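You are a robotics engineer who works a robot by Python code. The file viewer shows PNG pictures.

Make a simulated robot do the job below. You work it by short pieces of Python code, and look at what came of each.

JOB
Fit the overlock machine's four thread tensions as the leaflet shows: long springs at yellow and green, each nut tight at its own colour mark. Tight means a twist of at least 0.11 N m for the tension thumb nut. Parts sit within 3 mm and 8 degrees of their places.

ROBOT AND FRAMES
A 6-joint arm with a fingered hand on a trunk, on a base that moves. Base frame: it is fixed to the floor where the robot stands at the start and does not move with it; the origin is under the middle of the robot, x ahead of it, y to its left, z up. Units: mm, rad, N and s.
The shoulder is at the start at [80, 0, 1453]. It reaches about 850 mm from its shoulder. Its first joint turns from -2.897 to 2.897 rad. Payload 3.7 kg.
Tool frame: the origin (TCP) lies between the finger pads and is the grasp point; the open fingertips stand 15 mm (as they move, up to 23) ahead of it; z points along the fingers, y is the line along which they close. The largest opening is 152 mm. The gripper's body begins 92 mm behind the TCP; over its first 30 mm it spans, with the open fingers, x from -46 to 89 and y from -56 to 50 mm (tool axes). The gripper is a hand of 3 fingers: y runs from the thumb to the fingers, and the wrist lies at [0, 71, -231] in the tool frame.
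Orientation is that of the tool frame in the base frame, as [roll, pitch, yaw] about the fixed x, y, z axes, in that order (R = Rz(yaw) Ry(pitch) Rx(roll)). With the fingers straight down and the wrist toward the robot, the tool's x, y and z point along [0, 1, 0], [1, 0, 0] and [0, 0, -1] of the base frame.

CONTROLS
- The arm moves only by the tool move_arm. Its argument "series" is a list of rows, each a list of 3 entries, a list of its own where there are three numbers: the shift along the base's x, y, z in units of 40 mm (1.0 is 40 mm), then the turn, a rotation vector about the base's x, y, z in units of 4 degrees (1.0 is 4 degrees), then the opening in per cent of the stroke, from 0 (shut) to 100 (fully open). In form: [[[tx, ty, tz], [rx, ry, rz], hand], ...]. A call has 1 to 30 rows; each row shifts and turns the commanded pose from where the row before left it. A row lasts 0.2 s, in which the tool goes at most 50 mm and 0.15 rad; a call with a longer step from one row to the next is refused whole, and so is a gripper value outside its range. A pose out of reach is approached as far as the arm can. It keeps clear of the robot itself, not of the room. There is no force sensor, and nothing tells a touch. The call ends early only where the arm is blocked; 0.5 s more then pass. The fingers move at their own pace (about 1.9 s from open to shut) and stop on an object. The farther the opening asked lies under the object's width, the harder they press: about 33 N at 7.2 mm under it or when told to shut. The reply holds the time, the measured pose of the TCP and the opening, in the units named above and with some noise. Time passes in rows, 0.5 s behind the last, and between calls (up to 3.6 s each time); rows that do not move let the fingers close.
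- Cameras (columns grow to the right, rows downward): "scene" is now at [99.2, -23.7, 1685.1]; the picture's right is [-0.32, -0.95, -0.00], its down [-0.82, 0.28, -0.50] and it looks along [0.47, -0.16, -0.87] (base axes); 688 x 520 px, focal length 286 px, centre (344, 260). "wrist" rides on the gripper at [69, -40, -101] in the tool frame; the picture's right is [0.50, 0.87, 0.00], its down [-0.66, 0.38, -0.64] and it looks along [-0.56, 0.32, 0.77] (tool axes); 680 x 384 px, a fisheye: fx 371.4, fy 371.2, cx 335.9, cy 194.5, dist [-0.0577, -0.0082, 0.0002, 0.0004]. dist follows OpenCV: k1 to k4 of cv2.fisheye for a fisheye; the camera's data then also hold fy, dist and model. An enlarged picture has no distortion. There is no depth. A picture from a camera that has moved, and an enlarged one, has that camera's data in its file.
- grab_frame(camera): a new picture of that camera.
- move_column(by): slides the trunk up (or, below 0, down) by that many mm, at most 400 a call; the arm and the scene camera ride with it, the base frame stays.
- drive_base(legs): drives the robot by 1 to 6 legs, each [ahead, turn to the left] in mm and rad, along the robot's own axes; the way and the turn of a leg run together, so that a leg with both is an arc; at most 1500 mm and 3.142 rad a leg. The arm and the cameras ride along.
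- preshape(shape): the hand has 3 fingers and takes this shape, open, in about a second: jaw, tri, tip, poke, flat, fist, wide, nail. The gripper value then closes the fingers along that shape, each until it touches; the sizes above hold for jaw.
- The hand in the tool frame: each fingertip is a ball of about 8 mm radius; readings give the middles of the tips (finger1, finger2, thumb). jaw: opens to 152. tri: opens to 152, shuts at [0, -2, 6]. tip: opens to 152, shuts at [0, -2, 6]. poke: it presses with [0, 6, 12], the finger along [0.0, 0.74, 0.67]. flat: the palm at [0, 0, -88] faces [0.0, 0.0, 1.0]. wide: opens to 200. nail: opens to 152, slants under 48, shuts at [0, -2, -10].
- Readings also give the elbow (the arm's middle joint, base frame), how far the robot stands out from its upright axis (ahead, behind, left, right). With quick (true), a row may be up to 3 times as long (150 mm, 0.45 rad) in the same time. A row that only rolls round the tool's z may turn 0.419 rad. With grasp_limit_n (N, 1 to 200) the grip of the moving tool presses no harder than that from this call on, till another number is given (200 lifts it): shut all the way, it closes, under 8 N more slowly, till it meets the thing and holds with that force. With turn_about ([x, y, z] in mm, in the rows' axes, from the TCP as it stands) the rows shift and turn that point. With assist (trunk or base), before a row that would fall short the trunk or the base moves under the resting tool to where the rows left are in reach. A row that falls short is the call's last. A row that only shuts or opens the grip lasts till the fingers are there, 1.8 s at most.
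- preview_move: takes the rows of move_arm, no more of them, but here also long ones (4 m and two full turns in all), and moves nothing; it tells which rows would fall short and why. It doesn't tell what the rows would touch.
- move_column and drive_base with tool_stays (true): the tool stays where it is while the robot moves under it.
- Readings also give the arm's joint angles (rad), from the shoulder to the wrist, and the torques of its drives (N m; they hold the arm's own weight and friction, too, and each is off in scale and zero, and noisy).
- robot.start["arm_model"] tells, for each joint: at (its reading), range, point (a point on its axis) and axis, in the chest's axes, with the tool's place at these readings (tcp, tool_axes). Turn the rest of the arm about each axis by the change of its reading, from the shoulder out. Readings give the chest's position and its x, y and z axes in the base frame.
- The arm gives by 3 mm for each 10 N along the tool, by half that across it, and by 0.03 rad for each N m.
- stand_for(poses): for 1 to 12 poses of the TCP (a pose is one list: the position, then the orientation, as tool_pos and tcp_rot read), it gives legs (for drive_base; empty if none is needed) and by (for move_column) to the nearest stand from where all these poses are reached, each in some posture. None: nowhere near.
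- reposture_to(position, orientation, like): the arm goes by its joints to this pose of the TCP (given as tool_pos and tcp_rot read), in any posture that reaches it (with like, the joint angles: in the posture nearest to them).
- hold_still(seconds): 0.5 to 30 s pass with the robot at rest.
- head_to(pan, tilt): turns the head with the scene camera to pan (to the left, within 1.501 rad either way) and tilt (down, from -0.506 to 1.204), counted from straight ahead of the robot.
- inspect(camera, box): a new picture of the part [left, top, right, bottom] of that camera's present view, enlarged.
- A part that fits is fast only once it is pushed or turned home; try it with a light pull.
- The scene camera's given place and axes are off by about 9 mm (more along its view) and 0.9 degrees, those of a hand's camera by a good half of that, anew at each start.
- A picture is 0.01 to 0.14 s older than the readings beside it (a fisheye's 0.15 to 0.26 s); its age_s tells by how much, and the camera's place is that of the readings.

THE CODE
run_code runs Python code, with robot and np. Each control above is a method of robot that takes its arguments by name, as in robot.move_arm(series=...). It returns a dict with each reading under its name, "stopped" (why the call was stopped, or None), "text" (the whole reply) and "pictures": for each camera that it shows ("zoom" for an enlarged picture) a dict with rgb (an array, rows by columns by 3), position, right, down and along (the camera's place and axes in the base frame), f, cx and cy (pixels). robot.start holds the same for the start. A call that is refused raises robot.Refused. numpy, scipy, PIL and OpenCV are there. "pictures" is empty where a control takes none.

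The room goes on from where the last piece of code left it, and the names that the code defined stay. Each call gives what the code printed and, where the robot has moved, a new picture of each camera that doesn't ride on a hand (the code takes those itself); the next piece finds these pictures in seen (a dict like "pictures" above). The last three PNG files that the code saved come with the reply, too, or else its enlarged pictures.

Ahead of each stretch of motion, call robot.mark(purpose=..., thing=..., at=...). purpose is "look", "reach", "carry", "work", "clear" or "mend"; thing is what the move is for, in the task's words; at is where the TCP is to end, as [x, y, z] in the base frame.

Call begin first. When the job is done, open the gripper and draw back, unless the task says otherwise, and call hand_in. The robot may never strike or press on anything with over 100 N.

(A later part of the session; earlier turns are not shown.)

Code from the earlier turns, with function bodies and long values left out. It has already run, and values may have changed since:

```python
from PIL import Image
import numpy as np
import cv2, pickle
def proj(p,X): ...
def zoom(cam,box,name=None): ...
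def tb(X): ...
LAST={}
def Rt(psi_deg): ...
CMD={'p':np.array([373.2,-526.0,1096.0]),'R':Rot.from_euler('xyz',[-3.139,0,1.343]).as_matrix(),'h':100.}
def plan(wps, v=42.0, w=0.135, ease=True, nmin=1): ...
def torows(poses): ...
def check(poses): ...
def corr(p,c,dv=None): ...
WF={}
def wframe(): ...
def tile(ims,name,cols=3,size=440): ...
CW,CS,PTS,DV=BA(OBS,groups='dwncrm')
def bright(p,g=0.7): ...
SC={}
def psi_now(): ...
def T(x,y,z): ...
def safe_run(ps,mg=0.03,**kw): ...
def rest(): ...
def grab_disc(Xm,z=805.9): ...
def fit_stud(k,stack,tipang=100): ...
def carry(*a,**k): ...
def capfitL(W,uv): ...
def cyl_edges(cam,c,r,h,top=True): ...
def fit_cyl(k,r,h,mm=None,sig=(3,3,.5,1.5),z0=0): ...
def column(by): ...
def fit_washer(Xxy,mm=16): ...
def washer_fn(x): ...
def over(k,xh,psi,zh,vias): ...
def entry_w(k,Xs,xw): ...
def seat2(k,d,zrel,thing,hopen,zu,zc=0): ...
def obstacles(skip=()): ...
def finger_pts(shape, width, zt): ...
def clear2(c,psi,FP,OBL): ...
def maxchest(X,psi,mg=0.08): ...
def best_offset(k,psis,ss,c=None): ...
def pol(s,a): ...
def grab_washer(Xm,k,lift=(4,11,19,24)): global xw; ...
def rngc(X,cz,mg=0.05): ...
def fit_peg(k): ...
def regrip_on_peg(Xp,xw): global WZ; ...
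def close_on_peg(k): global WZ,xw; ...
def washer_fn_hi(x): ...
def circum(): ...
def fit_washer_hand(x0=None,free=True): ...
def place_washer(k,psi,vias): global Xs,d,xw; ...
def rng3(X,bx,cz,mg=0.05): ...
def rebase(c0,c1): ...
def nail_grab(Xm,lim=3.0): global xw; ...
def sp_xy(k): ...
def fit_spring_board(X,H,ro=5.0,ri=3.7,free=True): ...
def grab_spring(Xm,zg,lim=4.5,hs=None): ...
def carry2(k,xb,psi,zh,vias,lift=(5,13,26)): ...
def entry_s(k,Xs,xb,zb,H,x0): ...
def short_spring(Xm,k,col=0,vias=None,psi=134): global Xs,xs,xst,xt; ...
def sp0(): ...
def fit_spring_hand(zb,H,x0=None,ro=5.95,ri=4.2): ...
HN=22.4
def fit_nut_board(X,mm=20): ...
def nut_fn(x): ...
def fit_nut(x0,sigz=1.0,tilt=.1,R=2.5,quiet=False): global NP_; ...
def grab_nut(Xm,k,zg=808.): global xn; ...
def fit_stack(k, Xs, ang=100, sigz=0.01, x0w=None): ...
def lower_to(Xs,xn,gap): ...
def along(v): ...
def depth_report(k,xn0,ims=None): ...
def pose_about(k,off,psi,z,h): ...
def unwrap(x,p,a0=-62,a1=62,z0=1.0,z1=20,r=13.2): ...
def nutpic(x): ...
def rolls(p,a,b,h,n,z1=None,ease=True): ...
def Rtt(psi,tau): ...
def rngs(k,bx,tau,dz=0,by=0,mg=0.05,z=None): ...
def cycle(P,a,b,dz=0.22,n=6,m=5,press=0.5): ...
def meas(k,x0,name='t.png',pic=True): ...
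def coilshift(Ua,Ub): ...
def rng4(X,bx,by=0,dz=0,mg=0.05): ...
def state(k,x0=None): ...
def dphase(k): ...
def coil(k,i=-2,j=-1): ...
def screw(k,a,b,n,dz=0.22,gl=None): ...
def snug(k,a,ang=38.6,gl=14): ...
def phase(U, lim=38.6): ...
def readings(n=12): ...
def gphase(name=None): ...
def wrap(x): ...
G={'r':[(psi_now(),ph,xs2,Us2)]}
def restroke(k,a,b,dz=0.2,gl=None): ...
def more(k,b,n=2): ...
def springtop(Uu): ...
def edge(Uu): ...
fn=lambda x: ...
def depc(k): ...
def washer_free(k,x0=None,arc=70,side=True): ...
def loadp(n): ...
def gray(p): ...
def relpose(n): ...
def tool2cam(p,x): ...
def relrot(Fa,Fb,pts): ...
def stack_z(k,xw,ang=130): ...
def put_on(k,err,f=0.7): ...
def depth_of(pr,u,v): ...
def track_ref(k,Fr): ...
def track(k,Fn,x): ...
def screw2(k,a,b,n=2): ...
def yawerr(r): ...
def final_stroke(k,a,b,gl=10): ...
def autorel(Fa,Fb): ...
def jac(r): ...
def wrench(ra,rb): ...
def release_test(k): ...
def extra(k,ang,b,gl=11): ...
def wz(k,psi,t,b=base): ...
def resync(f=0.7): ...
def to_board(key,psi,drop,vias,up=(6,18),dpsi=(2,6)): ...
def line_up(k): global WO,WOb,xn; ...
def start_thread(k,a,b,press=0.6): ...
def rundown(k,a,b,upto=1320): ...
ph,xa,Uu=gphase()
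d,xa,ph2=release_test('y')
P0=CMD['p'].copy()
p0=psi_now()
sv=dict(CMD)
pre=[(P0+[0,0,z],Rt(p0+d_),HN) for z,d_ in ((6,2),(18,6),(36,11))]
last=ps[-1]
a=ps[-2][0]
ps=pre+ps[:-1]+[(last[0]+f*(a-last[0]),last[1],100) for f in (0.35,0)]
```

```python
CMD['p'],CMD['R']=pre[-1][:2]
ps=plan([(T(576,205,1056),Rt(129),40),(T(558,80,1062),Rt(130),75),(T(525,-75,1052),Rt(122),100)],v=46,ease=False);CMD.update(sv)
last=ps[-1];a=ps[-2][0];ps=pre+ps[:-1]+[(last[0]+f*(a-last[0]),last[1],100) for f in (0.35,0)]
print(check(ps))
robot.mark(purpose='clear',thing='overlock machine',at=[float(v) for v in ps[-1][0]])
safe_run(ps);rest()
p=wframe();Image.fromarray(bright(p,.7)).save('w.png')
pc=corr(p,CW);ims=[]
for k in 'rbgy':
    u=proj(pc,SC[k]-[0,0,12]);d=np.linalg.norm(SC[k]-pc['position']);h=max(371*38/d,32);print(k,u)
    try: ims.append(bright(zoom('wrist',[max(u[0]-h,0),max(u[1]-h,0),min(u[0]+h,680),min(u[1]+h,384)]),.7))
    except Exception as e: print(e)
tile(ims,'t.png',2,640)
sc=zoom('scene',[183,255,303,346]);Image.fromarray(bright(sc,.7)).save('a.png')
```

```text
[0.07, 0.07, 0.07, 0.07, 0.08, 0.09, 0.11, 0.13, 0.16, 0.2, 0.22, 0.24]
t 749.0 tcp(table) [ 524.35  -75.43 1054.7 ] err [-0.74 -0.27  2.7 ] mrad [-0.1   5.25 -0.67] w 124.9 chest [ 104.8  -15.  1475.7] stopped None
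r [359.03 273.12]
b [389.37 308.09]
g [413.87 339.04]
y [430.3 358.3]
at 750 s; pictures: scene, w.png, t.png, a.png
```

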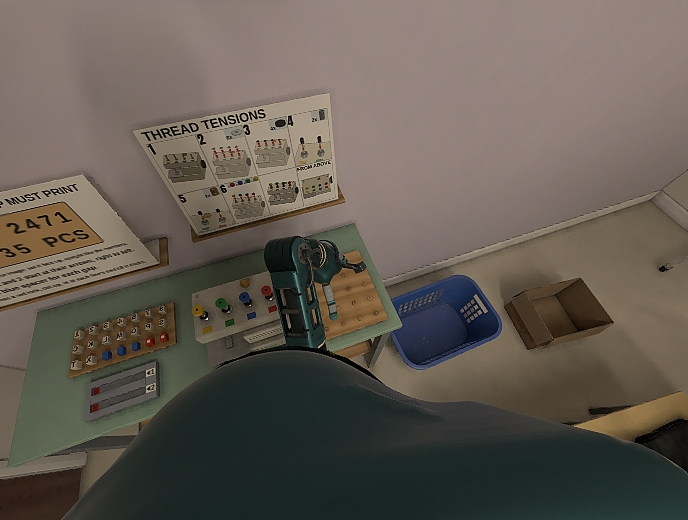

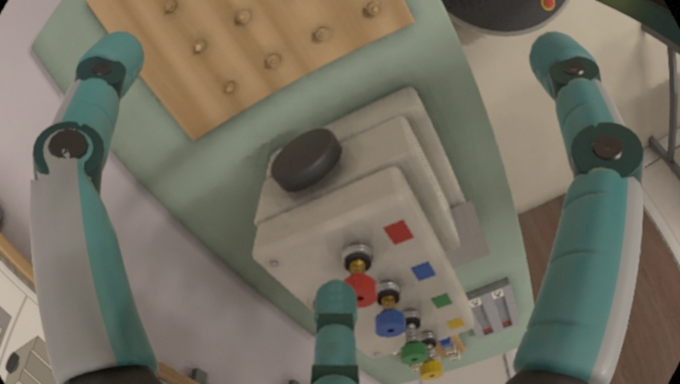

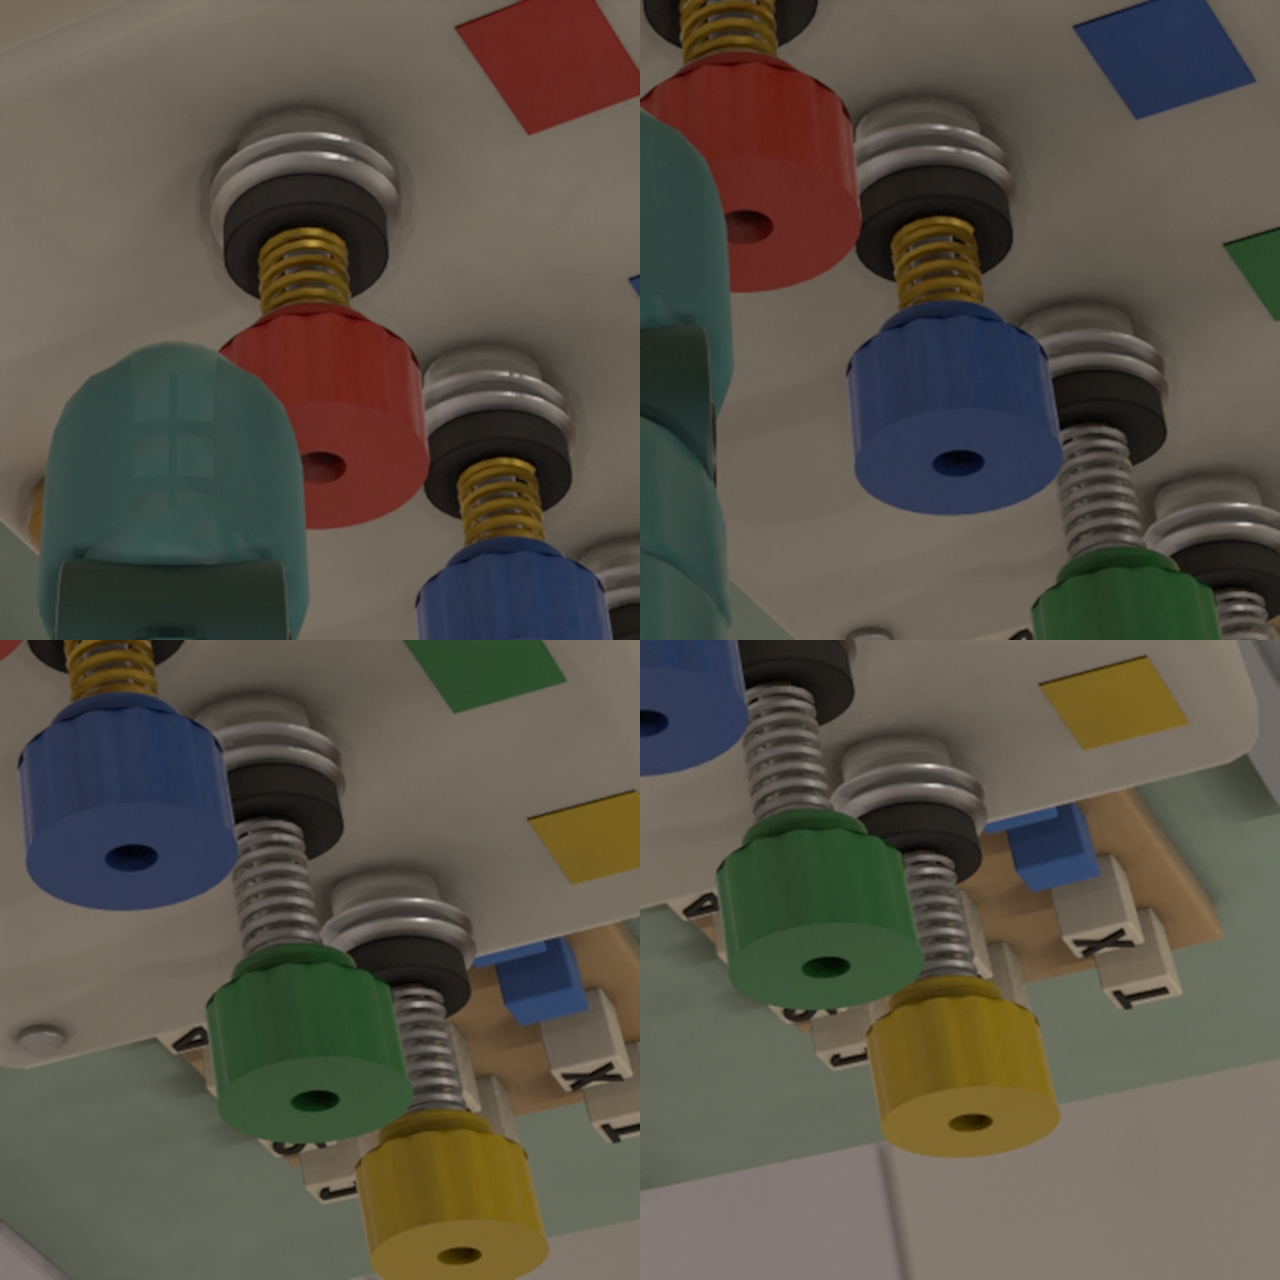

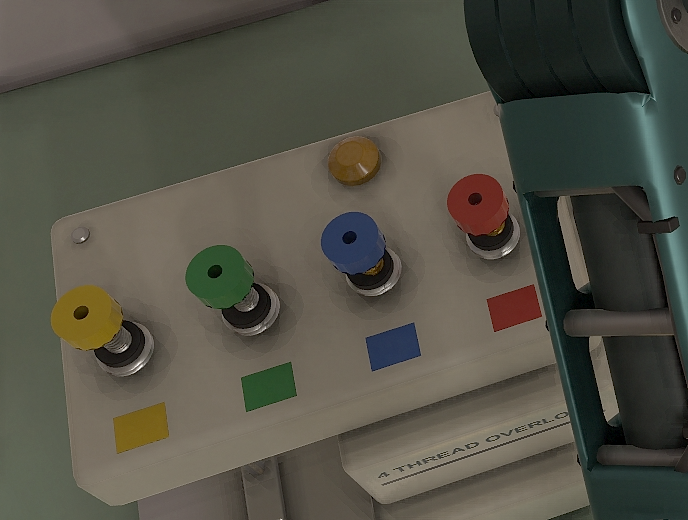

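```python
A0=loadp('690_scene');A1=robot.grab_frame(camera='scene')['pictures']['scene']
pts=np.array([(207,329),(229,322),(195,293),(196,338),(73,331),(70,375),(174,303),(152,389),(135,131),(343,199),(387,320),(316,339),(500,318),(610,322)],np.float32)
U1=cv2.calcOpticalFlowPyrLK(gray(A0),gray(A1),pts.reshape(-1,1,2),None,winSize=(11,11),maxLevel=1)[0].reshape(-1,2)
print((U1-pts).round(1).tolist());print(LAST['gripper_width'],tb(LAST['tool_pos']))
```

```text
[[-0.0, -0.20000000298023224], [-0.10000000149011612, -0.10000000149011612], [-0.0, -0.10000000149011612], [-0.30000001192092896, -0.20000000298023224], [-0.30000001192092896, -0.10000000149011612], [-0.30000001192092896, 0.20000000298023224], [-0.10000000149011612, 0.10000000149011612], [-0.20000000298023224, -0.0], [-0.4000000059604645, -0.4000000059604645], [-0.10000000149011612, -0.20000000298023224], [-0.10000000149011612, -0.20000000298023224], [-2.4000000953674316, 2.0], [-0.0, -0.20000000298023224], [-0.10000000149011612, -0.20000000298023224]]
151.5 [ 524.33  -74.92 1054.7 ]
at 750 s; pictures: none, as the robot has not moved
```

Request:
hand_in()

```text
Handed in.
```

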